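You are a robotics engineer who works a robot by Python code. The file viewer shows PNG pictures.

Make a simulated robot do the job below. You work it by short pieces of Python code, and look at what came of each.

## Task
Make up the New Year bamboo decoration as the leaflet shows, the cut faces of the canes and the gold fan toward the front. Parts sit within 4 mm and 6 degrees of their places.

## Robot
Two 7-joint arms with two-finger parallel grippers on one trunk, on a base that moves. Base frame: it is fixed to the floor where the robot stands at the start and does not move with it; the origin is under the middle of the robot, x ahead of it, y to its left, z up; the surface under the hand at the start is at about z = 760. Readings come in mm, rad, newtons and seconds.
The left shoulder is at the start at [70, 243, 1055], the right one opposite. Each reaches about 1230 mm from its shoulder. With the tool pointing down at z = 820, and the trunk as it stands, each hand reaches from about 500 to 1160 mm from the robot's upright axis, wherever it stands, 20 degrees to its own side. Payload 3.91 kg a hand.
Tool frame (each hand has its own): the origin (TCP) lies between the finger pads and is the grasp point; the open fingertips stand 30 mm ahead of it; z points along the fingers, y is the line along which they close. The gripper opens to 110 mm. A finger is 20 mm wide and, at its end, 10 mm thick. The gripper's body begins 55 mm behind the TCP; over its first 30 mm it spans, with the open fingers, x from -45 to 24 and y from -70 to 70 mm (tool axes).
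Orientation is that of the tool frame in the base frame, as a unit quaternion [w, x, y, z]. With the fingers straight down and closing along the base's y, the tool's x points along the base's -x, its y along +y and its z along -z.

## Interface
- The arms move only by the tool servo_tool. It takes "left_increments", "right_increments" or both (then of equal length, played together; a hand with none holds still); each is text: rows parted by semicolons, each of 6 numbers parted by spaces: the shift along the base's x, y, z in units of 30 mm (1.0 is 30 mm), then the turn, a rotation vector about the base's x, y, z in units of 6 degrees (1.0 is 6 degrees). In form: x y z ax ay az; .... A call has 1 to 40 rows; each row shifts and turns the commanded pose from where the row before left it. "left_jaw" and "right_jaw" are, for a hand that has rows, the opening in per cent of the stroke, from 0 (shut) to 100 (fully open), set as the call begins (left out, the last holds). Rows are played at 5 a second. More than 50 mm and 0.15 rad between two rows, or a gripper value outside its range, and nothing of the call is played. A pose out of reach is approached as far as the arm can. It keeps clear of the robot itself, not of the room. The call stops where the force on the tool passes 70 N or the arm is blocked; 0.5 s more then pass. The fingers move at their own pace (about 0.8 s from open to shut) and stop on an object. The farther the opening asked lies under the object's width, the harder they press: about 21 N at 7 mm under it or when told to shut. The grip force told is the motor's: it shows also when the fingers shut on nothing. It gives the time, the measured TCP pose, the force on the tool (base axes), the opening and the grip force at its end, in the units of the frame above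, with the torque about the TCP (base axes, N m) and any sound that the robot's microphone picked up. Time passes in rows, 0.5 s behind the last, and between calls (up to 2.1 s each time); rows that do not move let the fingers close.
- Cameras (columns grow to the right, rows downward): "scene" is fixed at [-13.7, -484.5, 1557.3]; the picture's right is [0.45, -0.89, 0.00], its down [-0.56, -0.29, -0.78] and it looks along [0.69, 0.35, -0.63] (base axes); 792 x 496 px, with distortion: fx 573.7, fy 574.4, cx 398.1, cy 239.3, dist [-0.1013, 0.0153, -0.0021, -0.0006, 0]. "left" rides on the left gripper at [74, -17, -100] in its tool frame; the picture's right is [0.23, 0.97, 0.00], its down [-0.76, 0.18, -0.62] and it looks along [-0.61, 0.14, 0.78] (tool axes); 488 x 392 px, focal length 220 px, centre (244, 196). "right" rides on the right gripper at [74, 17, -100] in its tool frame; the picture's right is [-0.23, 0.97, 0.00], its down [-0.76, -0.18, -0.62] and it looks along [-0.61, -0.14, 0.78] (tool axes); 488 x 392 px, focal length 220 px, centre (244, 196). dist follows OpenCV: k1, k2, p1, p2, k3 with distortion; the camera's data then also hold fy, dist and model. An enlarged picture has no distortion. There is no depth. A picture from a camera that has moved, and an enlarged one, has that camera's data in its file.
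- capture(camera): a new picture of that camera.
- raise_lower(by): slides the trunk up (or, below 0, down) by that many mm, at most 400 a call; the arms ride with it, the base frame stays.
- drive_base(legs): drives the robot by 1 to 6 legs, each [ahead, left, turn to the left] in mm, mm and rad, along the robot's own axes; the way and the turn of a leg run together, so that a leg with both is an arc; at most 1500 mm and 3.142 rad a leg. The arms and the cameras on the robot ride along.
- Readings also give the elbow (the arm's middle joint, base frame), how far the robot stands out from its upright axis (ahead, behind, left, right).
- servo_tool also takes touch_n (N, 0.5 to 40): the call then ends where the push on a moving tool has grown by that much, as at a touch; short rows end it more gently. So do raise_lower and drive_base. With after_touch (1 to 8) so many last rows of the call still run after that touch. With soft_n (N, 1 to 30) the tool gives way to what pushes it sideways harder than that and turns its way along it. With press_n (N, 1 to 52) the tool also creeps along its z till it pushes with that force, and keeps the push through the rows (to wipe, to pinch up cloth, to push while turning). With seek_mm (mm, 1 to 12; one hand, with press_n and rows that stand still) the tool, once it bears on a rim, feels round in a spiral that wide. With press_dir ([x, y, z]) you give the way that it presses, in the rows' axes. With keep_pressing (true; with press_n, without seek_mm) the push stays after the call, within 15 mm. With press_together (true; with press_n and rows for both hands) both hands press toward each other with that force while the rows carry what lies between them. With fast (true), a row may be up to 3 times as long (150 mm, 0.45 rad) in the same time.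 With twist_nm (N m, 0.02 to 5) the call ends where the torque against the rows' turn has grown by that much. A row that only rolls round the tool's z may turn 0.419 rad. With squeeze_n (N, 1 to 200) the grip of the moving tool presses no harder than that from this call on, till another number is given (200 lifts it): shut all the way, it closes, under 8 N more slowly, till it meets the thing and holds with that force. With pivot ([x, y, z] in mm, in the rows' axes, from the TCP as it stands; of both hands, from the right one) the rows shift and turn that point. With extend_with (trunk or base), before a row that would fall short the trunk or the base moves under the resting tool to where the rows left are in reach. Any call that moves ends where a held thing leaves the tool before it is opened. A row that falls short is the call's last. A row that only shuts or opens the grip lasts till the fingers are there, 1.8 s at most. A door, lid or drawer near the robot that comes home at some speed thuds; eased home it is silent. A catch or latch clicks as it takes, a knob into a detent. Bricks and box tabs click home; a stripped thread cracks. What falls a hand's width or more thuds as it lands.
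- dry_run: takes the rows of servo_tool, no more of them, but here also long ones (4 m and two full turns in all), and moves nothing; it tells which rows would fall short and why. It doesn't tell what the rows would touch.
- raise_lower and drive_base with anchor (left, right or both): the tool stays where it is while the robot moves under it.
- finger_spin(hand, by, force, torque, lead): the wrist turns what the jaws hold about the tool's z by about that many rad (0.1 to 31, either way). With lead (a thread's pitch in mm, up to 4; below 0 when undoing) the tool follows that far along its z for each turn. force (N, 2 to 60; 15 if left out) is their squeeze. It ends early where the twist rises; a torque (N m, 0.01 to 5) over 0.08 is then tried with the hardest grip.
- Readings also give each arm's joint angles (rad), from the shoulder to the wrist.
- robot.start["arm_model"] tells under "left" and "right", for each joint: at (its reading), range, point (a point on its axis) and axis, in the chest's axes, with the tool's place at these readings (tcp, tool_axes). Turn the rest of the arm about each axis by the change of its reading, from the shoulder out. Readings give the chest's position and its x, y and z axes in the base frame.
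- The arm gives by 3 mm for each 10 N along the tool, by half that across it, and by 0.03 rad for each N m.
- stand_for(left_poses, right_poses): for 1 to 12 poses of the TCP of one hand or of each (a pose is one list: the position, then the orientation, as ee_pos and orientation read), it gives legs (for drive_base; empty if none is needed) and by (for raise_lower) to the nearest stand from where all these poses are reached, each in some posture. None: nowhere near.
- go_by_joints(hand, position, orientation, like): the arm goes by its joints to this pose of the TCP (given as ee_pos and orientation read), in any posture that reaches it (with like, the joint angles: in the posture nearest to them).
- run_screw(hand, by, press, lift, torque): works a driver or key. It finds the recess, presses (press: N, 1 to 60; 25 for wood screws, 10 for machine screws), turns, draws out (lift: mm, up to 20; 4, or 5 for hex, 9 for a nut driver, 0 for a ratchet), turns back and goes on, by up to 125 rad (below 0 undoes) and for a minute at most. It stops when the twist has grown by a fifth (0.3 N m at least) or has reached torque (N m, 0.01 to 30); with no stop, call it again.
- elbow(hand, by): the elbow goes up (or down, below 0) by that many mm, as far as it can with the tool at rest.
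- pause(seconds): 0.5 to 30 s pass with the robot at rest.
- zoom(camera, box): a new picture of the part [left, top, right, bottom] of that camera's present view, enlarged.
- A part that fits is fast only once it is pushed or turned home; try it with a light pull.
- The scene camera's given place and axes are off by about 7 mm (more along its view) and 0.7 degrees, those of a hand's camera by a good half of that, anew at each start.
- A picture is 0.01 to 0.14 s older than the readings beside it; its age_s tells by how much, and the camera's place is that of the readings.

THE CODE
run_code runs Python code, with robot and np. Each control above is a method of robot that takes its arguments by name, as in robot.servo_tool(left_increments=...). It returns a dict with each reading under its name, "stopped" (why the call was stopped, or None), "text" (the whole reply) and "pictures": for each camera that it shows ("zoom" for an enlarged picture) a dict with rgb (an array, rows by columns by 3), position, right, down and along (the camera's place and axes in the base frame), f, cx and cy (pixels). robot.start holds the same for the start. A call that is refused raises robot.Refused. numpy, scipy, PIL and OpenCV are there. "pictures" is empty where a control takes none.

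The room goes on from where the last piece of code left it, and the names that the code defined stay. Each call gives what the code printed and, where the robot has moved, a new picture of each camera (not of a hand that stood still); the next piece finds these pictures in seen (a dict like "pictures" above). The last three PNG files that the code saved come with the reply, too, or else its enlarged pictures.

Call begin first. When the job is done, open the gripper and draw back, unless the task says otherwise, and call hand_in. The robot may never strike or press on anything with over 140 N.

Request:
begin()

```text
The code runs in /workdir/runs/start0.
time_s: 0.0
left_ee_pos: [587.9, 254.3, 1088.7]
left_orientation: [-0.001, -0.001, 1.0, 0.0]
left_force: [0.8, -0.4, 0.1]
left_torque: [-0.02, 0.01, -0.02]
left_width: 109.9
left_gripper_force: 0.0
left_joint angles: [1.534, 0.962, -1.018, 2.157, 1.854, -2.011, 1.253]
left_elbow: [405.9, 669.6, 1061.9]
right_ee_pos: [699.3, -346.2, 1098.6]
right_orientation: [-0.002, 0.0, 1.0, 0.0]
right_force: [-0.5, 0.6, 0.0]
right_torque: [-0.01, -0.02, 0.0]
right_width: 109.9
right_gripper_force: 0.0
right_joint angles: [1.585, 1.004, -1.108, 1.885, -1.414, 2.012, -2.224]
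right_elbow: [389.5, -680.4, 1076.3]
trunk travel left (down, up): [-500.0, 440.0]
robot x, y, heading: [-2.6, 0.0, 0.003]
stands out: [766.0, 270.0, 760.0, 776.0]
chest position: [8.3, -0.1, 1054.5]
chest axes: [[1.0, 0.0, -0.0087], [0.0, 1.0, 0.0004], [0.0087, -0.0004, 1.0]]
at 0 s; pictures: scene, right, left
```

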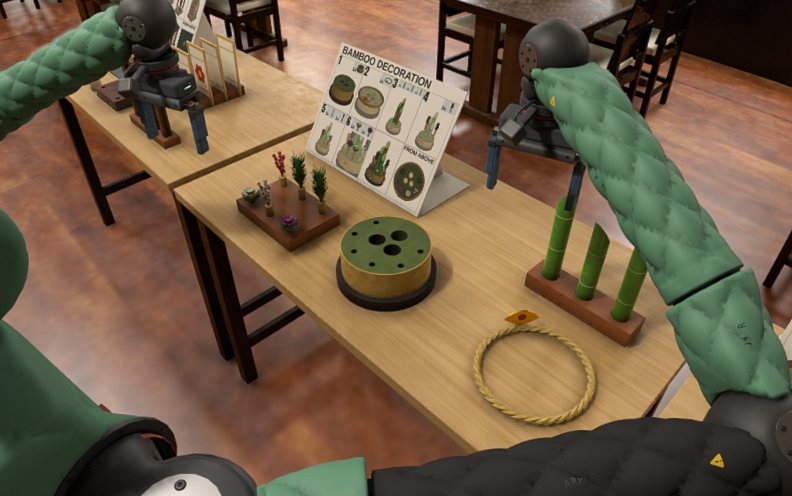

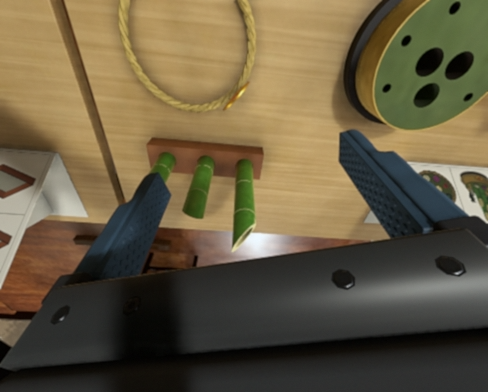

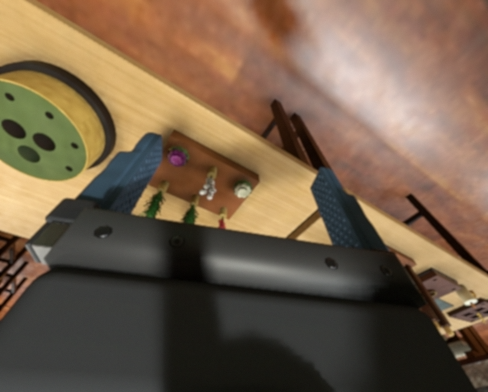

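```python
from PIL import Image
def sv(p,name):
    Image.fromarray(np.asarray(p['rgb']).astype(np.uint8)).save(name)
r=robot.zoom(camera='scene',box=[295,35,475,220])
print(r.keys()); print(r['pictures']['zoom'].keys(), r['pictures']['zoom']['rgb'].shape)
sv(r['pictures']['zoom'],'z1.png')
r=robot.zoom(camera='scene',box=[320,38,460,125])
sv(r['pictures']['zoom'],'z2.png')
r=robot.zoom(camera='scene',box=[300,105,450,215])
sv(r['pictures']['zoom'],'z3.png')
print(robot.start.keys())
```

```text
dict_keys(['stopped', 'text', '2.66 times; it has an f, cx and cy of its own', 'pictures'])
dict_keys(['position', 'right', 'down', 'along', 'f', 'cx', 'cy', 'age_s', 'rgb']) (498, 792, 3)
dict_keys(['stopped', 'text', 'time_s', 'left_ee_pos', 'left_orientation', 'left_force', 'left_torque', 'left_width', 'left_gripper_force', 'left_joint angles', 'left_elbow', 'right_ee_pos', 'right_orientation', 'right_force', 'right_torque', 'right_width', 'right_gripper_force', 'right_joint angles', 'right_elbow', 'trunk travel left (down, up)', 'robot x, y, heading', 'stands out', 'chest position', 'chest axes', 'pictures', 'arm_model'])
at 0 s; pictures: z1.png, z2.png, z3.png
```

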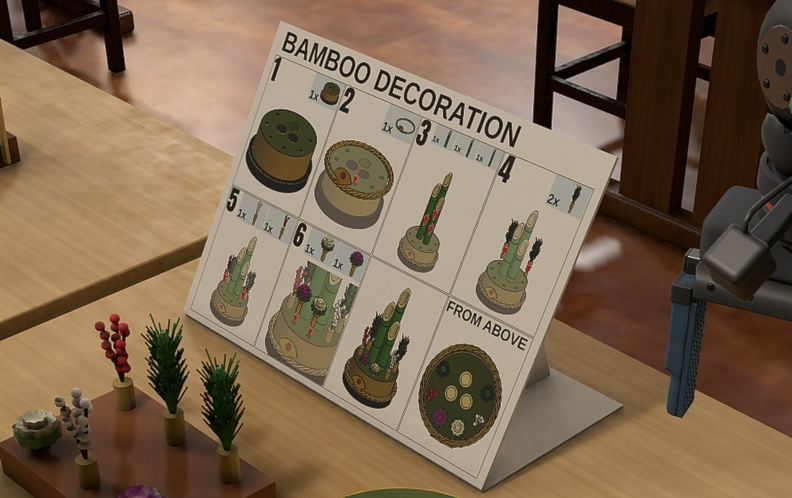

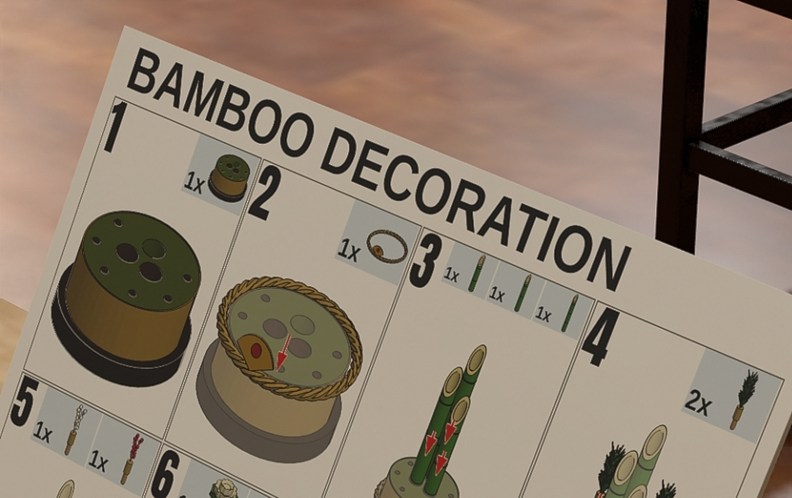

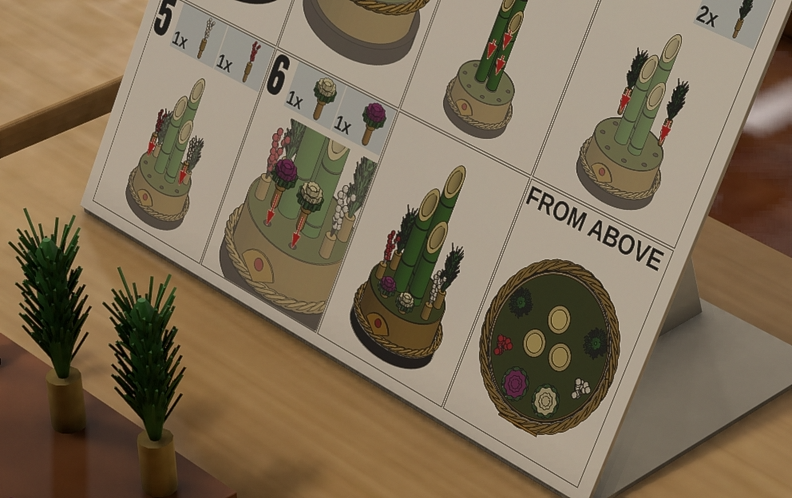

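```python
def zm(cam,box,name):
    r=robot.zoom(camera=cam,box=box); p=r['pictures']['zoom']; sv(p,name); return p
Z={}
Z['a']=zm('scene',[355,135,445,210],'z1.png')
Z['b']=zm('scene',[380,75,460,160],'z2.png')
Z['c']=zm('scene',[305,100,385,180],'z3.png')
print(Z['a']['f'],Z['a']['cx'],Z['a']['cy'],Z['a']['position'],Z['a']['right'],Z['a']['down'],Z['a']['along'])
for k,p in robot.start['pictures'].items(): print(k,{a:b for a,b in p.items() if a!='rgb'})
print(robot.start['arm_model'])
```

```text
3800.7 382.9 691.9 [ -13.7 -484.5 1557.3] [ 0.4518 -0.8921  0.    ] [-0.5629 -0.2851 -0.7758] [ 0.6921  0.3506 -0.6309]
scene {'position': array([ -13.7, -484.5, 1557.3]), 'right': array([ 0.4518, -0.8921,  0.    ]), 'down': array([-0.5629, -0.2851, -0.7758]), 'along': array([ 0.6921,  0.3506, -0.6309]), 'f': 573.7, 'cx': 398.1, 'cy': 239.3, 'fy': 574.4, 'dist': array([-0.1013,  0.0153, -0.0021, -0.0006,  0.    ]), 'model': 'radial', 'age_s': 0.021}
right {'position': array([ 625.8, -329.2, 1199.5]), 'right': array([2.279e-01, 9.736e-01, 1.000e-04]), 'down': array([ 0.7621, -0.1784,  0.6223]), 'along': array([ 0.606 , -0.1418, -0.7827]), 'f': 220.4, 'cx': 244.0, 'cy': 196.0, 'age_s': 0.018}
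left {'position': array([ 514.1,  235.9, 1190.8]), 'right': array([-0.2266,  0.974 ,  0.0014]), 'down': array([0.7623, 0.1765, 0.6227]), 'along': array([ 0.6062,  0.1422, -0.7825]), 'f': 220.4, 'cx': 244.0, 'cy': 196.0, 'age_s': 0.034}
{'left': {'at': [1.53414, 0.96098, -1.01753, 2.15793, 1.85337, -2.01062, 1.25332], 'range': [[-1.15192, 2.96706], [-0.40143, 2.56563], [-2.56563, 2.56563], [0.03491, 2.51327], [-2.86234, 2.86234], [-2.00713, 2.00713], [-3.00197, 3.00197]], 'point': [[60.9, 156.3, 1.2], [60.9, 242.9, 1.2], [153.7, 375.9, -1.5], [396.9, 668.1, 11.1], [473.3, 546.1, 89.7], [566.8, 254.3, 235.8], [567.7, 254.3, 180.8]], 'axis': [[0.0, -1.0, 0.0004], [0.0281, 0.0004, 0.9996], [-0.5726, -0.8197, 0.0164], [0.4067, -0.3013, -0.8624], [-0.2755, 0.8596, -0.4302], [-0.9499, -0.3122, -0.0155], [-0.0163, 0.0, 0.9999]], 'slides': [False, False, False, False, False, False, False], 'tcp': [569.9, 254.3, 45.8], 'tool_axes': [[-0.9999, 0.0, -0.0163], [0.0, 1.0, 0.0], [0.0163, 0.0, -0.9999]]}, 'right': {'at': [1.58406, 1.00269, -1.10916, 1.8853, -1.41354, 2.01184, -2.2232], 'range': [[-1.15192, 2.96706], [-0.40143, 2.56563], [-2.56563, 2.56563], [0.03491, 2.51327], [-2.86234, 2.86234], [-2.00713, 2.00713], [-3.00197, 3.00197]], 'point': [[60.9, -155.5, 1.3], [60.9, -242.1, 1.4], [148.1, -378.9, 3.3], [379.4, -680.1, 25.0], [493.5, -589.5, 100.3], [677.4, -345.4, 248.1], [678.3, -345.5, 193.1]], 'axis': [[0.0, -1.0, 0.0004], [0.0219, -0.0004, -0.9998], [0.5379, -0.8429, 0.0121], [-0.395, -0.2393, 0.887], [0.5419, 0.7189, 0.4353], [-0.7945, 0.6071, -0.0135], [0.0164, -0.0008, -0.9999]], 'slides': [False, False, False, False, False, False, False], 'tcp': [680.5, -345.6, 58.1], 'tool_axes': [[-0.9999, 0.0, -0.0164], [0.0, 1.0, -0.0008], [0.0164, -0.0008, -0.9999]]}}
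at 0 s; pictures: z1.png, z2.png, z3.png
```

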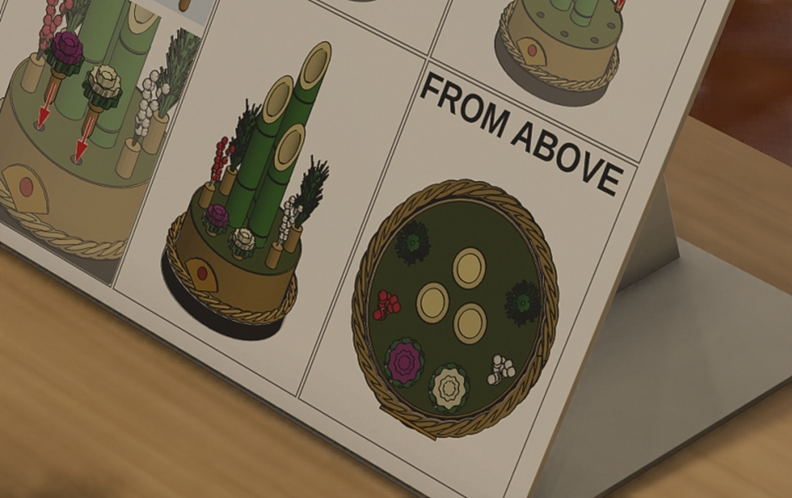

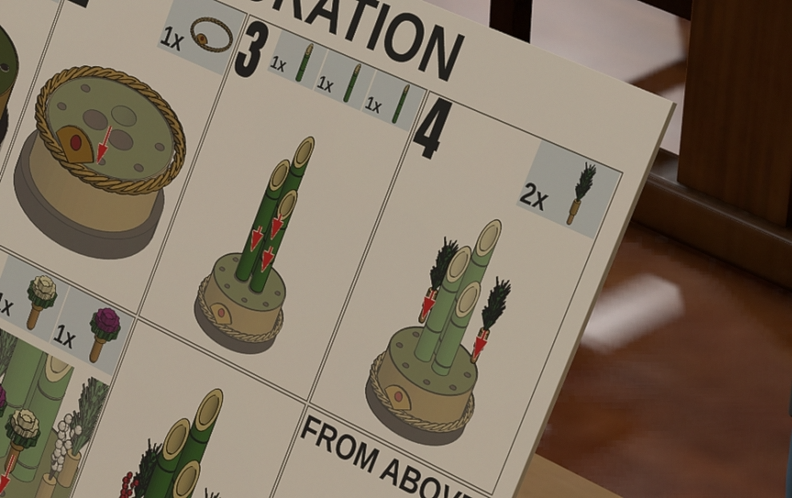

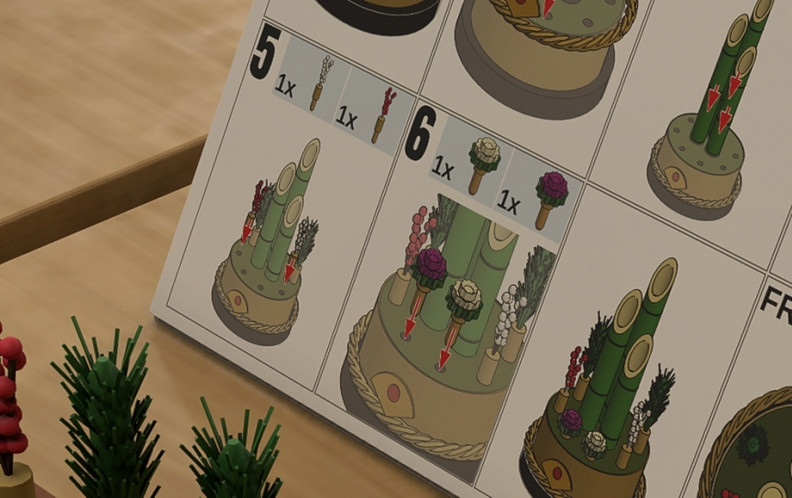

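```python
Z['pot']=zm('scene',[320,205,455,320],'z1.png')
Z['rack']=zm('scene',[225,140,355,255],'z2.png')
Z['cane']=zm('scene',[460,185,680,430],'z3.png')
```

```text
at 0 s; pictures: z1.png, z2.png, z3.png
```

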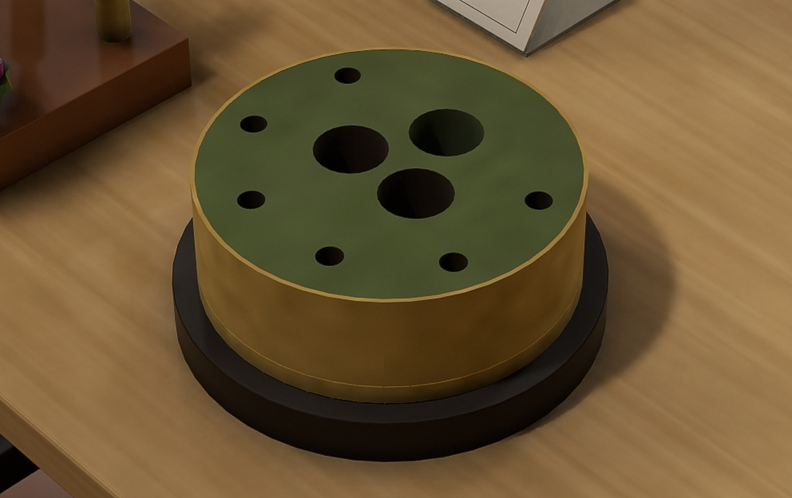

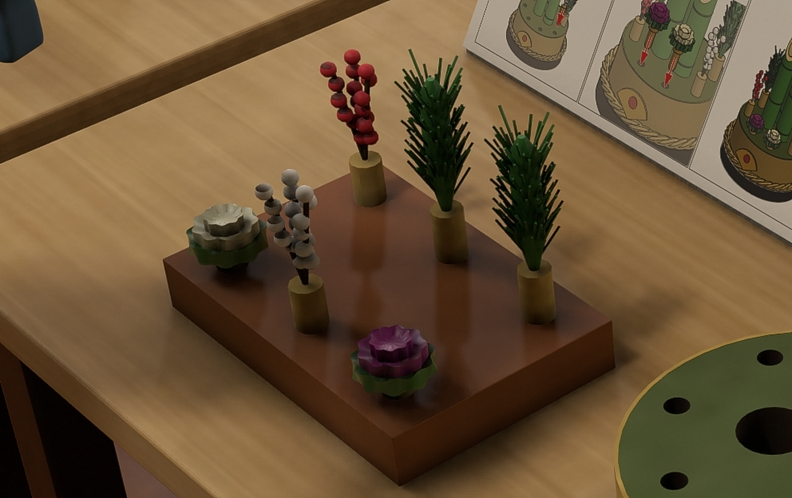

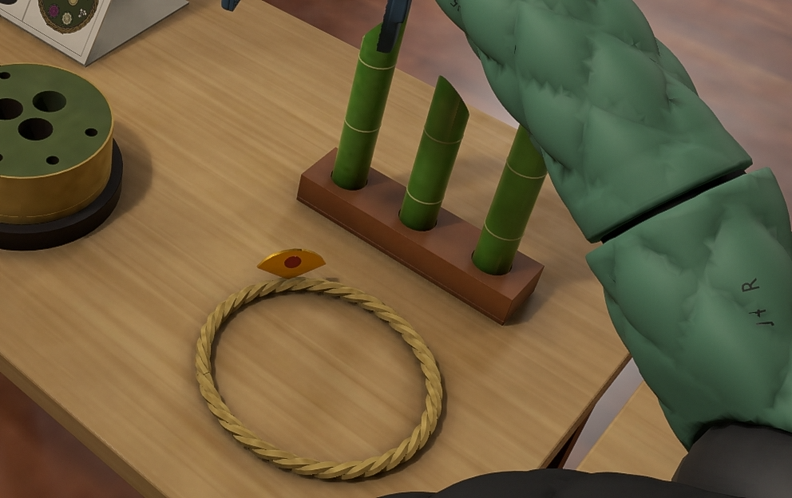

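```python
import cv2
from scipy.spatial.transform import Rotation as Rot
np.set_printoptions(precision=1,suppress=True,linewidth=160)
def ray(p,u,v):
    x=(u-p['cx'])/p['f']; y=(v-p['cy'])/p.get('fy',p['f'])
    if 'dist' in p:
        K=np.array([[p['f'],0,p['cx']],[0,p['fy'],p['cy']],[0,0,1]])
        x,y=cv2.undistortPoints(np.array([[[u,v]]],float),K,np.array(p['dist'],float))[0,0]
    d=x*np.array(p['right'])+y*np.array(p['down'])+np.array(p['along'])
    return np.array(p['position'],float),d/np.linalg.norm(d)
def onz(p,u,v,z):
    o,d=ray(p,u,v); return o+d*(z-o[2])/d[2]
def proj(p,X):
    X=np.atleast_2d(X)-np.array(p['position'])
    c=np.stack([X@p['right'],X@p['down'],X@p['along']],1)
    if 'dist' in p:
        K=np.array([[p['f'],0,p['cx']],[0,p['fy'],p['cy']],[0,0,1]])
        return cv2.projectPoints(c,np.zeros(3),np.zeros(3),K,np.array(p['dist'],float))[0][:,0].squeeze()
    return np.stack([p['cx']+p['f']*c[:,0]/c[:,2],p['cy']+p['f']*c[:,1]/c[:,2]],1).squeeze()
def tri(obs):
    A=np.zeros((3,3));b=np.zeros(3);R=[]
    for p,u,v in obs:
        o,d=ray(p,u,v);M=np.eye(3)-np.outer(d,d);A+=M;b+=M@o;R.append((o,M))
    X=np.linalg.solve(A,b)
    return X,[round(float(np.linalg.norm(M@(X-o))),1) for o,M in R]
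def hz(p,base,u,v):
    # height of the point over base xy
    o,d=ray(p,u,v); t=((np.array(base[:2])-o[:2])@d[:2])/(d[:2]@d[:2]); return o+t*d
S=robot.start['pictures']
p=Z['pot']
print('base front bottom',onz(p,390,461,760), 'L',onz(p,174,315,760),'R',onz(p,606,315,760))
for z in (820,830,840,850):
    print(z,onz(p,390,302,z),onz(p,390,47,z),onz(p,191,175,z),onz(p,589,175,z))
for nm,(u,v) in dict(back=(446.5,132),L=(351,149),R=(416,193),pineL=(347.5,75.5),berL=(253.5,124),cabL=(251,199.5),cabR=(329.5,256),berR=(453.5,262),pineR=(538.5,200)).items():
    print(nm,onz(p,u,v,835))
p=Z['rack']
print('rack',onz(p,401,484,760),onz(p,615,366,760),onz(p,172,306,760))
print(hz(p,onz(p,401,484,760),397,437))
p=Z['cane']
print('canerack',onz(p,504,324,760),onz(p,298,200,760),hz(p,onz(p,504,324,760),512,300))
for u,v in [(205,370),(435,400),(300,285),(335,472)]: print(onz(p,u,v,766))
print(tri([(S['scene'],378,239.5),(S['right'],459,66),(S['left'],44,141)]))
print(tri([(S['scene'],398.5,235),(S['right'],426,95),(S['left'],29,154)]))
print(tri([(S['scene'],392,249),(S['right'],429,62),(S['left'],13,128)]))
```

```text
base front bottom [ 655.3 -119.9  760. ] L [692.8  14.8 760. ] R [ 784.7 -166.6  760. ]
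820 [ 689.5 -102.8  820. ] [854.3 -15.9 820. ] [724.6  20.4 820. ] [ 808.3 -144.7  820. ]
830 [ 680.  -107.9  830. ] [842.5 -22.2 830. ] [714.6  13.5 830. ] [ 797.1 -149.4  830. ]
840 [ 670.4 -113.1  840. ] [830.8 -28.6 840. ] [704.6   6.7 840. ] [ 786. -154.  840.]
850 [ 660.9 -118.3  850. ] [819.  -34.9 850. ] [694.6  -0.2 850. ] [ 774.8 -158.6  850. ]
back [790.1 -79.6 835. ]
L [759. -46. 835.]
R [744.6 -87.2 835. ]
pineL [807.3 -17.9 835. ]
berL [754.7   3.5 835. ]
cabL [707. -23. 835.]
cabR [689.5 -73.  835. ]
berR [ 710.5 -123.3  835. ]
pineR [ 765.2 -138.6  835. ]
rack [718.  145.5 760. ] [849.  100.4 760. ] [785.5 344.8 760. ]
[719.  144.3 790.1]
canerack [ 771.4 -551.9  760. ] [ 844.4 -336.6  760. ] [ 771.5 -550.9  792. ]
[ 595.6 -329.   766. ]
[ 654.  -513.5  766. ]
[ 727.8 -373.4  766. ]
[ 548.1 -457.1  766. ]
(array([742.6, -53. , 848.5]), [3.9, 2.6, 2.2])
(array([773.6, -84.8, 848.4]), [2.1, 1.4, 1.1])
(array([728.3, -93. , 849. ]), [2.9, 1.7, 1.6])
at 0 s; pictures: none, as the robot has not moved
```

```python
print(repr(robot.start['right_ee_pos']),[float(x) for x in robot.start['right_orientation']],[float(x) for x in S['right']['right']])
Z['r1']=zm('right',[100,0,280,125],'z1.png')
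Z['r2']=zm('right',[120,125,300,260],'z2.png')
Z['r3']=zm('right',[330,0,488,135],'z3.png')
print(Z['r1']['rgb'].shape,Z['r1']['f'])
```

```text
[699.3, -346.2, 1098.6] [-0.002, 0.0, 1.0, 0.0] [0.2279, 0.9736, 0.0001]
(392, 488, 3) 597.6
at 0 s; pictures: z1.png, z2.png, z3.png
```

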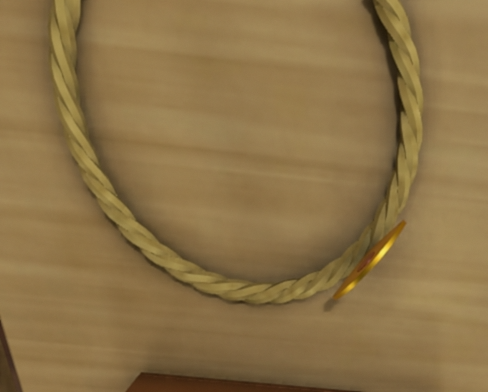

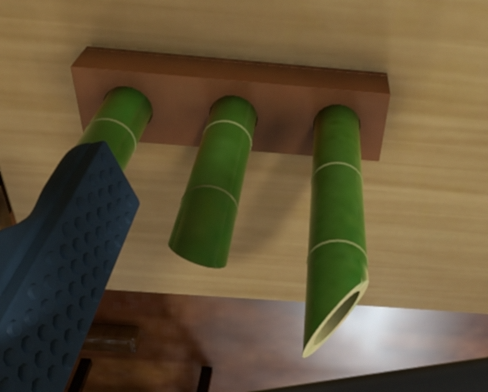

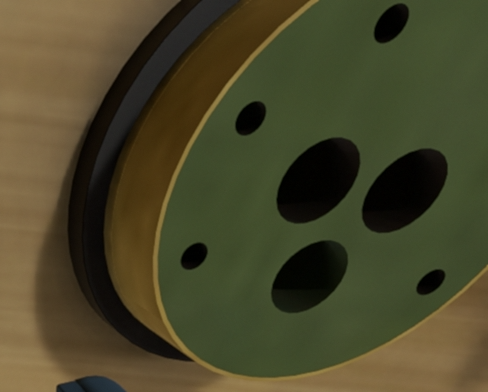

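```python
ST={'r':robot.start}
def upd(r):
    if 'left_ee_pos' in r or 'right_ee_pos' in r:
        d=dict(ST['r']); d.update(r); ST['r']=d
    return r
def q2R(q): return Rot.from_quat([q[1],q[2],q[3],q[0]]).as_matrix()
def R2q(R):
    q=Rot.from_matrix(R).as_quat(); return [float(q[3]),float(q[0]),float(q[1]),float(q[2])]
def pose(h): return np.array(ST['r'][h+'_ee_pos'],float),q2R(ST['r'][h+'_orientation'])
def Rz(a): return Rot.from_euler('z',a,degrees=True).as_matrix()
def Ry(a): return Rot.from_euler('y',a,degrees=True).as_matrix()
def Rx(a): return Rot.from_euler('x',a,degrees=True).as_matrix()
RD=np.diag([-1.,1,-1])
def ori(yaw,tilt=0,roll=0):
    # tilt: fingers lean from straight down toward heading yaw
    return Rz(yaw)@Ry(-tilt)@RD@Rz(roll)
def mkrows(P0,R0,P1,R1,step=30,astep=6,n=None):
    dp=np.array(P1,float)-P0; rv=np.degrees(Rot.from_matrix(R1@R0.T).as_rotvec())
    if n is None: n=int(max(1,np.ceil(np.linalg.norm(dp)/step),np.ceil(np.linalg.norm(rv)/astep)))
    return [np.r_[dp/30/n,rv/6/n]]*n
def txt(rows): return '; '.join(' '.join('%.5f'%x for x in r) for r in rows)
def yawtilt(R):
    z=R[:,2]; y=R[:,1]
    return round(float(np.degrees(np.arctan2(-y[0],y[1]))),2),round(float(np.degrees(np.arccos(np.clip(-z[2],-1,1)))),2)
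def show(h,r=None):
    s=ST['r']; P,R=pose(h)
    print(h,'t=%.1f'%s['time_s'],'P',P,'yaw/tilt',yawtilt(R),'F',s[h+'_force'],'T',s[h+'_torque'],'w',s[h+'_width'],'g',s[h+'_gripper_force'],'elb',s[h+'_elbow'],'stop:',None if r is None else r.get('stopped'))
    if r is not None:
        for k in r:
            if 'sound' in k or 'heard' in k: print('  ',k,r[k])
def servo(h,rows,jaw=None,quiet=False,**kw):
    r=None
    for i in range(0,len(rows),40):
        a={h+'_increments':txt(rows[i:i+40])}
        if jaw is not None: a[h+'_jaw']=jaw
        r=upd(robot.servo_tool(**a,**kw))
        if r['stopped']: break
    if not quiet or r['stopped']: show(h,r)
    return r
def go(h,P=None,R=None,jaw=None,step=30,astep=6,n=None,quiet=False,**kw):
    P0,R0=pose(h)
    return servo(h,mkrows(P0,R0,P0 if P is None else P,R0 if R is None else R,step,astep,n),jaw,quiet,**kw)
def path(h,wps,step=30,astep=6):
    P0,R0=pose(h); rows=[]
    for P,R in wps:
        rows+=mkrows(P0,R0,P,R,step,astep); P0,R0=np.array(P,float),R
    return rows
def dry(h,wps):
    P0,R0=pose(h); rows=[]
    for P,R in wps:
        rows+=mkrows(P0,R0,P,R,100,20); P0,R0=np.array(P,float),R
    r=robot.dry_run(**{h+'_increments':txt(rows)}); print(r['text']); return r
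ZERO=np.zeros(6)
r=dry('right',[([720,-120,1100],ori(0))])
r=go('right',[720,-120,1100],ori(0))
print(r['text']); print(r['pictures'].keys())
```

```text
every row is in reach
right t=2.9 P [ 719.5 -119.3 1101.5] yaw/tilt (-0.0, 0.11) F [0.9, 0.3, -0.7] T [0.01, -0.01, 0.02] w 109.9 g 0.0 elb [492.5, -557.0, 1184.6] stop: None
time_s: 2.9
left_ee_pos: [589.1, 254.9, 1088.3]
left_orientation: [-0.001, -0.001, 1.0, 0.0]
left_force: [-0.3, 0.0, -0.3]
left_torque: [-0.02, -0.01, 0.0]
left_width: 109.9
left_gripper_force: 0.0
left_joint angles: [1.532, 0.962, -1.016, 2.159, 1.854, -2.012, 1.255]
left_elbow: [405.9, 669.6, 1061.9]
right_ee_pos: [719.5, -119.3, 1101.5]
right_orientation: [0.001, 0.0, 1.0, 0.0]
right_force: [0.9, 0.3, -0.7]
right_torque: [0.01, -0.01, 0.02]
right_width: 109.9
right_gripper_force: 0.0
right_joint angles: [1.864, 0.688, -1.478, 1.831, -1.288, 1.772, -1.96]
right_elbow: [492.5, -557.0, 1184.6]
right joints allow a turn about the tool's z of: [5.411, -1.047]
trunk travel left (down, up): [-500.0, 440.0]
robot x, y, heading: [-2.6, 0.0, 0.003]
stands out: [777.0, 270.0, 761.0, 639.0]
chest position: [9.8, 0.2, 1054.0]
chest axes: [[1.0, 0.0001, -0.0093], [-0.0001, 1.0, -0.001], [0.0093, 0.001, 1.0]]
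dict_keys([])
at 3 s; pictures: scene, right
```

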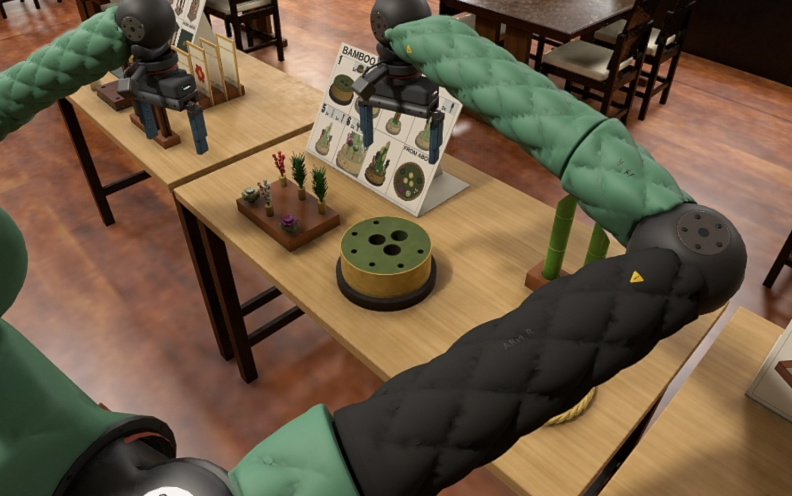

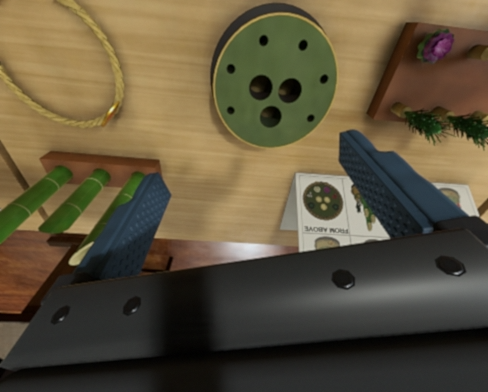

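```python
sc=S['scene']
print('leaflet',onz(sc,418,216,760),onz(sc,306,152,760),onz(sc,469,185,760))
a=onz(sc,418,216,760); b=onz(sc,469,185,760); print(hz(sc,a+0.75*(b-a),468,93))
VIEWS={'right':[],'left':[]}
def boxfor(p,X,rad):
    c=proj(p,X); dist=(np.array(X)-p['position'])@p['along']
    W,H=(792,496) if 'dist' in p else (488,392)
    off=np.hypot(c[0]-p['cx'],c[1]-p['cy'])/p['f']
    rr=rad*p['f']/dist*np.sqrt(1+off**2)
    return [int(max(0,c[0]-rr)),int(max(0,c[1]-rr)),int(min(W,c[0]+rr)),int(min(H,c[1]+rr))]
def cap(cam):
    r=robot.capture(camera=cam); p=r['pictures'][cam]
    if cam!='scene': p['tcp']=pose(cam); p['hand']=cam
    return p
def look(cam,X,rad,name=None,full=None):
    p=full or cap(cam)
    z=robot.zoom(camera=cam,box=boxfor(p,X,rad))['pictures']['zoom']
    if cam!='scene': z['tcp']=pose(cam); z['hand']=cam
    if name: sv(z,name)
    return z
def rest(t=0.5): return upd(robot.pause(seconds=t))
def sheet(ps,name,cols=3):
    ims=[np.asarray(p['rgb'] if isinstance(p,dict) else p).astype(np.uint8) for p in ps]
    h=max(i.shape[0] for i in ims); w=max(i.shape[1] for i in ims)
    rows=(len(ims)+cols-1)//cols
    out=np.zeros((rows*h,cols*w,3),np.uint8)
    for k,i in enumerate(ims): out[(k//cols)*h:(k//cols)*h+i.shape[0],(k%cols)*w:(k%cols)*w+i.shape[1]]=i
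    Image.fromarray(out).save(name)
POT=np.array([745,-77,848.])
rest()
VIEWS['right'].append(look('right',POT,85))
for P,R in [([760,-90,980],ori(0)),([745,-80,960],ori(45)),([745,-75,980],ori(90)),([700,-130,960],ori(45,25)),([700,-75,940],ori(0,25)),([745,-70,980],ori(-45))]:
    r=go('right',P,R); rest()
    if r['stopped']: break
    VIEWS['right'].append(look('right',POT,85))
sheet(VIEWS['right'],'z1.png',4)
```

```text
leaflet [958.1 -44.  760. ] [1083.1  352.1  760. ] [1132.5 -102.5  760. ]
[1091.5  -95.2 1022. ]
right t=4.9 P [760.2 -90.5 981.1] yaw/tilt (-0.0, 0.11) F [0.1, -0.4, 0.7] T [-0.03, 0.0, 0.03] w 109.9 g 0.1 elb [519.1, -534.7, 1133.6] stop: None
right t=8.0 P [744.4 -79.8 958.8] yaw/tilt (44.92, 0.23) F [-0.7, 0.8, -0.1] T [0.02, -0.02, -0.02] w 109.9 g 0.1 elb [523.5, -532.1, 1113.6] stop: None
right t=10.2 P [744.1 -77.3 967.9] yaw/tilt (61.49, 0.11) F [-0.3, 0.3, 0.1] T [0.01, -0.03, -0.01] w 109.9 g 0.1 elb [533.2, -520.2, 1039.8] stop: None
right t=12.3 P [ 699.9 -129.1  959.1] yaw/tilt (45.47, 24.7) F [-0.2, -0.2, 0.6] T [0.01, 0.03, -0.02] w 109.9 g 0.0 elb [446.2, -629.9, 1000.6] stop: None
right t=14.9 P [700.5 -73.9 941. ] yaw/tilt (-0.34, 25.29) F [-0.5, 0.2, 0.3] T [0.01, 0.0, -0.03] w 109.9 g 0.0 elb [514.6, -553.1, 995.0] stop: None
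right t=17.6 P [746.2 -71.1 979.4] yaw/tilt (-45.18, 0.41) F [-0.2, 0.7, 0.2] T [0.01, 0.01, 0.0] w 109.9 g 0.1 elb [537.2, -517.9, 1074.4] stop: None
at 18 s; pictures: scene, right, z1.png
```

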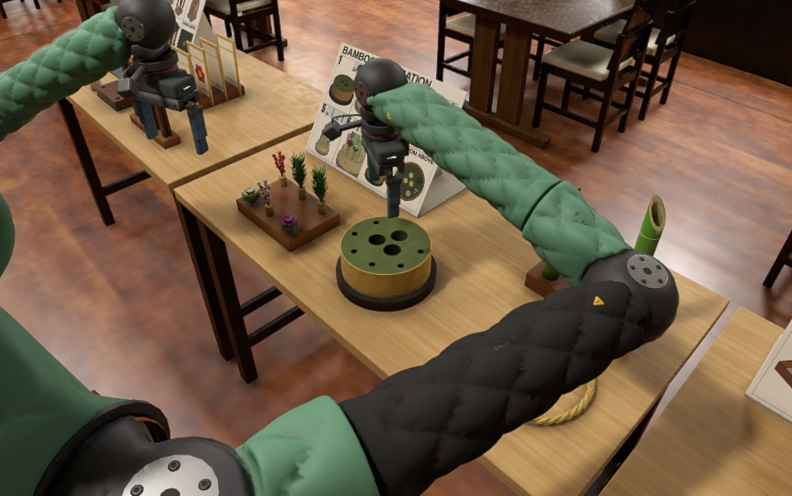

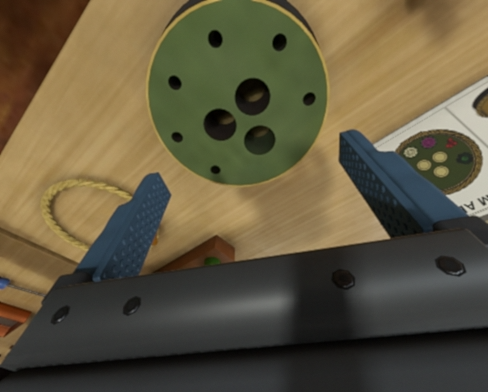

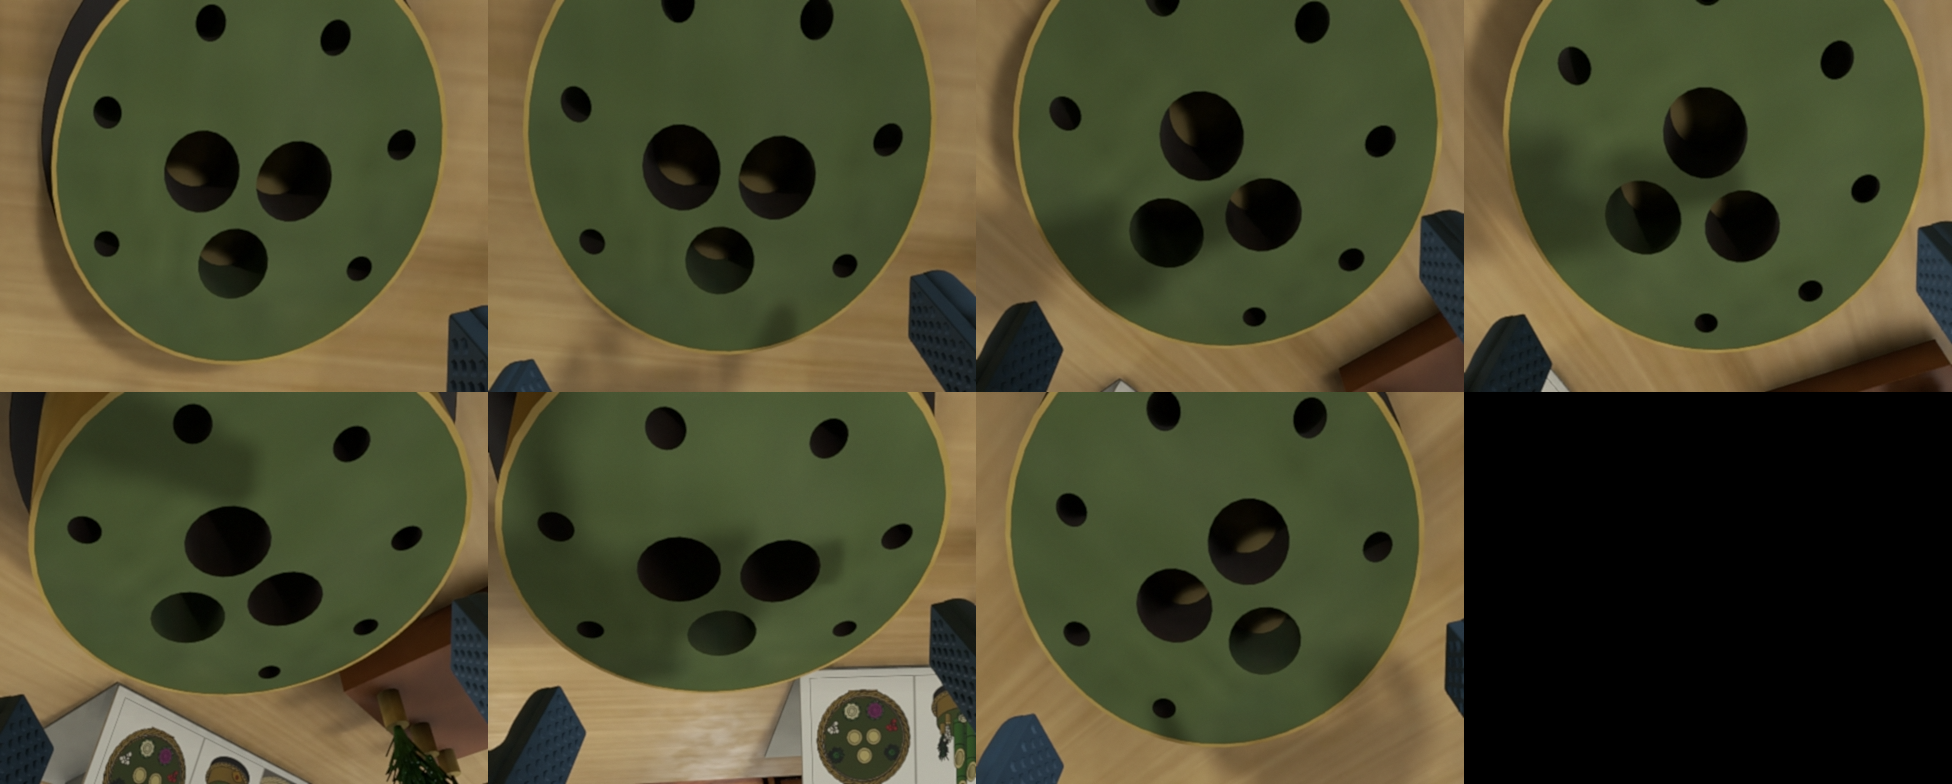

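```python
from scipy.optimize import least_squares
from scipy import ndimage as ndi
CAL={'right':np.zeros(6),'left':np.zeros(6),'scene':np.zeros(6)}
def cor(p,d=None):
    if d is None: d=CAL[p.get('hand','scene')]
    M=np.stack([p['right'],p['down'],p['along']],1).astype(float)
    U,_,Vt=np.linalg.svd(M); M=U@Vt
    M2=M@Rot.from_rotvec(np.radians(d[3:6])).as_matrix()
    q=dict(p); q['position']=np.array(p['position'])+M@d[:3]; q['right'],q['down'],q['along']=M2.T
    if len(d)>6:
        q['f']=p['f']*(1+d[6]/100)
    return q
names=['back','L','R','pineL','berL','cabL','cabR','berR','pineR']
H0={n:onz(Z['pot'],u,v,848) for n,(u,v) in dict(back=(446.5,132),L=(351,149),R=(416,193),pineL=(347.5,75.5),berL=(253.5,124),cabL=(251,199.5),cabR=(329.5,256),berR=(453.5,262),pineR=(538.5,200)).items()}
def holes(p,H=H0):
    im=np.asarray(p['rgb']).astype(float); g=ndi.gaussian_filter(im[...,1],0.7)
    dark=g<0.55*np.median(g[(im[...,1]>im[...,0]+5)&(im[...,1]>im[...,2]+15)])
    lab,n=ndi.label(dark); out={}
    pc=cor(p)
    for nm in names[3:]:
        c=proj(pc,H[nm]); best=None
        for k in range(1,n+1):
            ys,xs=np.nonzero(lab==k)
            if len(ys)<60 or len(ys)>2500: continue
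            d=np.hypot(xs.mean()-c[0],ys.mean()-c[1])
            if d<45 and (best is None or d<best[0]): best=(d,xs,ys)
        if best is None: continue
        _,xs,ys=best
        if xs.min()<2 or ys.min()<2 or xs.max()>g.shape[1]-3 or ys.max()>g.shape[0]-3: continue
        # radial edge refinement
        cx,cy=xs.mean(),ys.mean(); r0=np.sqrt(len(xs)/np.pi); pts=[]
        for a in np.linspace(0,2*np.pi,48,endpoint=False):
            rs=np.arange(0.4*r0,1.7*r0,0.2)
            v=ndi.map_coordinates(g,[cy+rs*np.sin(a),cx+rs*np.cos(a)],order=3,mode='nearest')
            dv=np.gradient(v); 
            i=np.argmax(dv*(v<75)); pts.append([cx+rs[i]*np.cos(a),cy+rs[i]*np.sin(a)])
        out[nm]=np.array(pts)
    return out
def circfit(xy):
    c=xy.mean(0)
    s=least_squares(lambda q:np.linalg.norm(xy-q[:2],axis=1)-q[2],[c[0],c[1],np.linalg.norm(xy-c,axis=1).mean()],loss='soft_l1',f_scale=0.2)
    return s.x
def obs_of(p,H=H0,z=848):
    o={}; pc=cor(p)
    for nm,pts in holes(p,H).items():
        xy=np.array([onz(pc,u,v,z)[:2] for u,v in pts]); c=circfit(xy)
        o[nm]=(proj(pc,[c[0],c[1],z]),c[2])
    return o
OB={'right':[obs_of(p) for p in VIEWS['right']]}
for o in OB['right']: print({k:round(v[1],2) for k,v in o.items()})
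def solve(hands):
    def unpack(x):
        d={h:x[6*i:6*i+6] for i,h in enumerate(hands)}; k=6*len(hands)
        H={nm:np.r_[x[k+2*j:k+2*j+2],x[-1]] for j,nm in enumerate(names[3:])}
        return d,H
    def res(x,pri=True):
        d,H=unpack(x); e=[]
        for h in hands:
            for p,o in zip(VIEWS[h],OB[h]):
                pc=cor(p,d[h])
                for nm,(uv,_) in o.items(): e+=list((onz(pc,uv[0],uv[1],H[nm][2])-H[nm])[:2])
            if pri: e+=list(d[h][:3]/4*0.3)+list(d[h][3:]/0.4*0.3)
        return np.array(e)
    x0=np.r_[np.zeros(6*len(hands)),np.concatenate([H0[n][:2] for n in names[3:]]),848]
    s=least_squares(res,x0); d,H=unpack(s.x)
    e=res(s.x,False); cov=np.linalg.inv(s.jac.T@s.jac)*0.3**2
    with np.printoptions(precision=2):
        print('rms',e.std(),'max',abs(e).max()); print(d); print(H); print('sd',np.sqrt(np.diag(cov)))
    return d,H
d,H=solve(['right'])
```

```text
{'pineL': np.float64(6.18), 'berL': np.float64(6.22), 'cabL': np.float64(6.25), 'cabR': np.float64(6.26), 'berR': np.float64(6.27), 'pineR': np.float64(6.22)}
{'pineL': np.float64(6.23), 'berL': np.float64(6.29), 'berR': np.float64(6.35), 'pineR': np.float64(6.29)}
{'pineL': np.float64(6.19), 'berL': np.float64(6.23), 'cabL': np.float64(6.3), 'pineR': np.float64(6.37)}
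{'pineL': np.float64(6.2), 'berL': np.float64(6.22), 'cabL': np.float64(6.29), 'cabR': np.float64(6.36), 'pineR': np.float64(6.39)}
{'pineL': np.float64(6.01), 'berL': np.float64(6.06), 'cabL': np.float64(6.18), 'cabR': np.float64(6.3), 'berR': np.float64(6.35), 'pineR': np.float64(6.3)}
{'pineL': np.float64(6.12), 'berL': np.float64(6.22), 'cabL': np.float64(6.33), 'cabR': np.float64(6.38), 'berR': np.float64(6.34), 'pineR': np.float64(6.2)}
{'pineL': np.float64(6.3), 'berL': np.float64(6.34), 'cabR': np.float64(6.34), 'berR': np.float64(6.29), 'pineR': np.float64(6.22)}
rms 0.3189284111333664 max 1.0032610495010488
{'right': array([ 0.57, -0.55,  5.27,  0.19, -0.62,  0.66])}
{'pineL': array([793.5 , -28.71, 845.59]), 'berL': array([740.77,  -6.59, 845.59]), 'cabL': array([692.43, -32.53, 845.59]), 'cabR': array([674.71, -82.45, 845.59]), 'berR': array([ 695.66, -133.42,  845.59]), 'pineR': array([ 750.46, -149.77,  845.59])}
sd [0.36 0.55 0.88 0.07 0.12 0.15 0.27 0.26 0.29 0.3  0.29 0.32 0.3  0.27 0.31 0.25 0.26 0.27 0.28]
at 18 s; pictures: none, as the robot has not moved
```

```python
CAL['right']=d['right']; HP=dict(H)
r=upd(robot.raise_lower(by=150)); show('right',r)
r=go('right',[700,-420,1110],ori(-19)); rest()
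V={}
V['c1']=look('right',[815,-445,880],130,'z1.png')
V['c1f']=cap('right')
V['ring1']=look('right',[630,-420,766],120,'z2.png')
```

```text
right t=20.3 P [ 747.4  -71.4 1128.8] yaw/tilt (-45.03, 0.41) F [-0.3, 0.0, -0.5] T [0.01, -0.02, 0.04] w 109.9 g 0.1 elb [536.4, -517.4, 1225.1] stop: None
right t=23.2 P [ 696.9 -422.1 1110.9] yaw/tilt (-19.0, 0.36) F [0.2, -0.3, 0.5] T [-0.02, -0.02, -0.01] w 109.9 g 0.1 elb [305.8, -731.6, 1215.6] stop: None
at 24 s; pictures: scene, right, left, z1.png, z2.png
```

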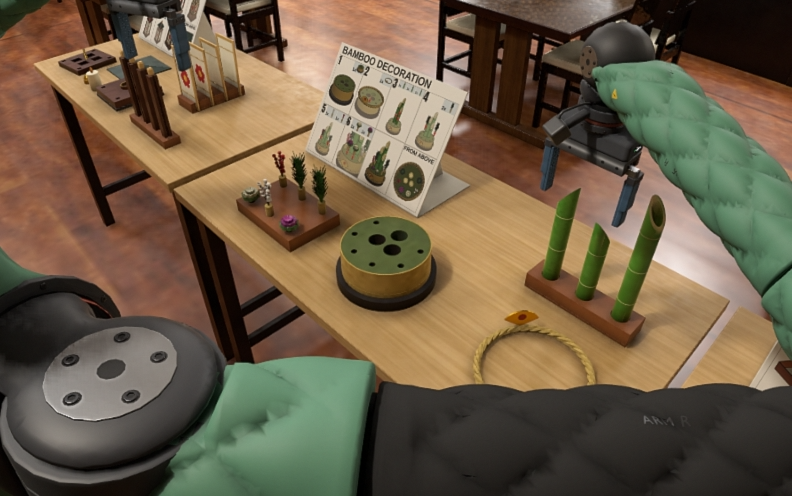

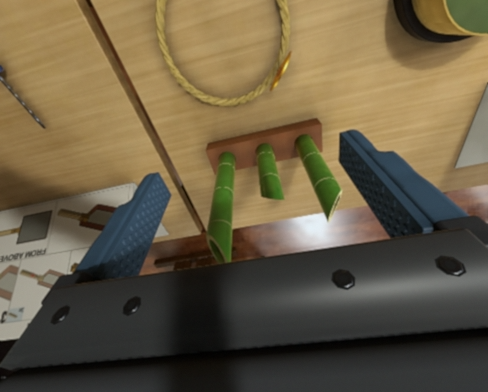

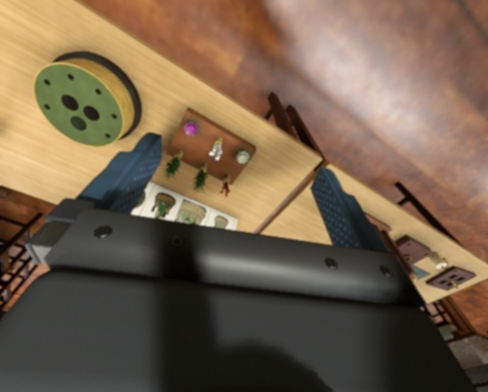

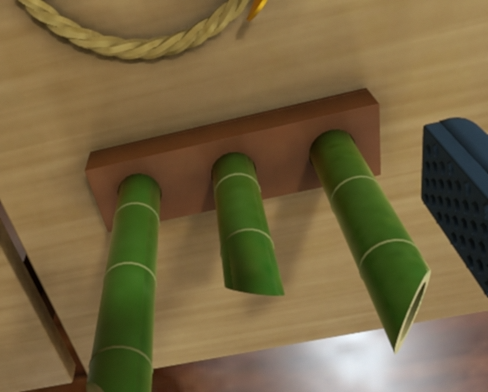

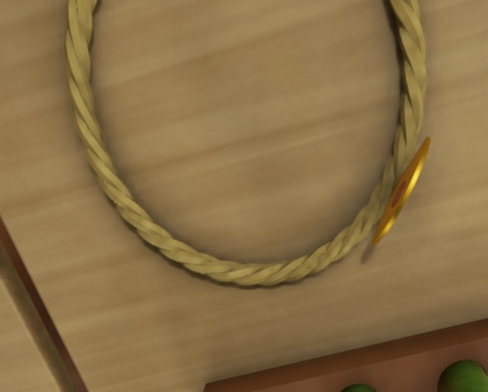

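```python
Z['cane2']=zm('scene',[515,180,680,350],'z2.png')
Z['fan']=zm('scene',[470,295,600,385],'z3.png')
wps=[([720,-50,1080],ori(0)),([735,-70,980],ori(0)),([730,-75,970],ori(-55)),([700,-25,960],ori(-45,25)),([690,-75,950],ori(0,25)),([735,-80,980],ori(45))]
dry('left',wps)
for P,R in wps:
    r=go('left',P,R); rest()
    if r['stopped']: break
    VIEWS['left'].append(look('left',POT,100))
sheet(VIEWS['left'],'z1.png',3)
```

```text
every row is in reach
left t=27.5 P [ 718.9  -48.3 1082.8] yaw/tilt (0.11, 0.16) F [-0.7, -0.1, 0.9] T [0.01, 0.0, -0.03] w 109.9 g 0.0 elb [575.9, 434.8, 1225.7] stop: None
left t=29.4 P [735.6 -70.5 980.3] yaw/tilt (-0.57, 0.11) F [0.4, -0.1, 0.4] T [0.01, -0.02, -0.01] w 109.9 g 0.0 elb [581.6, 408.3, 1168.2] stop: None
left t=32.3 P [729.1 -73.4 969.5] yaw/tilt (-54.51, 0.16) F [0.5, 0.2, -0.6] T [0.02, 0.01, 0.0] w 109.9 g 0.0 elb [580.8, 412.0, 1172.1] stop: None
left t=34.3 P [699.6 -26.4 961.7] yaw/tilt (-45.31, 25.34) F [-0.1, -1.1, -0.4] T [0.01, 0.0, -0.03] w 109.9 g 0.2 elb [524.3, 522.1, 1132.7] stop: None
left t=36.7 P [690.9 -74.6 949.4] yaw/tilt (0.5, 25.29) F [-0.3, -0.2, -0.1] T [0.0, 0.0, -0.02] w 109.9 g 0.0 elb [565.3, 427.2, 1101.6] stop: None
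left t=39.6 P [734.6 -80.  980. ] yaw/tilt (45.18, 0.51) F [0.4, -0.3, 0.6] T [-0.03, -0.01, 0.0] w 109.9 g 0.0 elb [569.4, 393.8, 1086.9] stop: None
at 40 s; pictures: scene, left, z2.png, z3.png, z1.png
```

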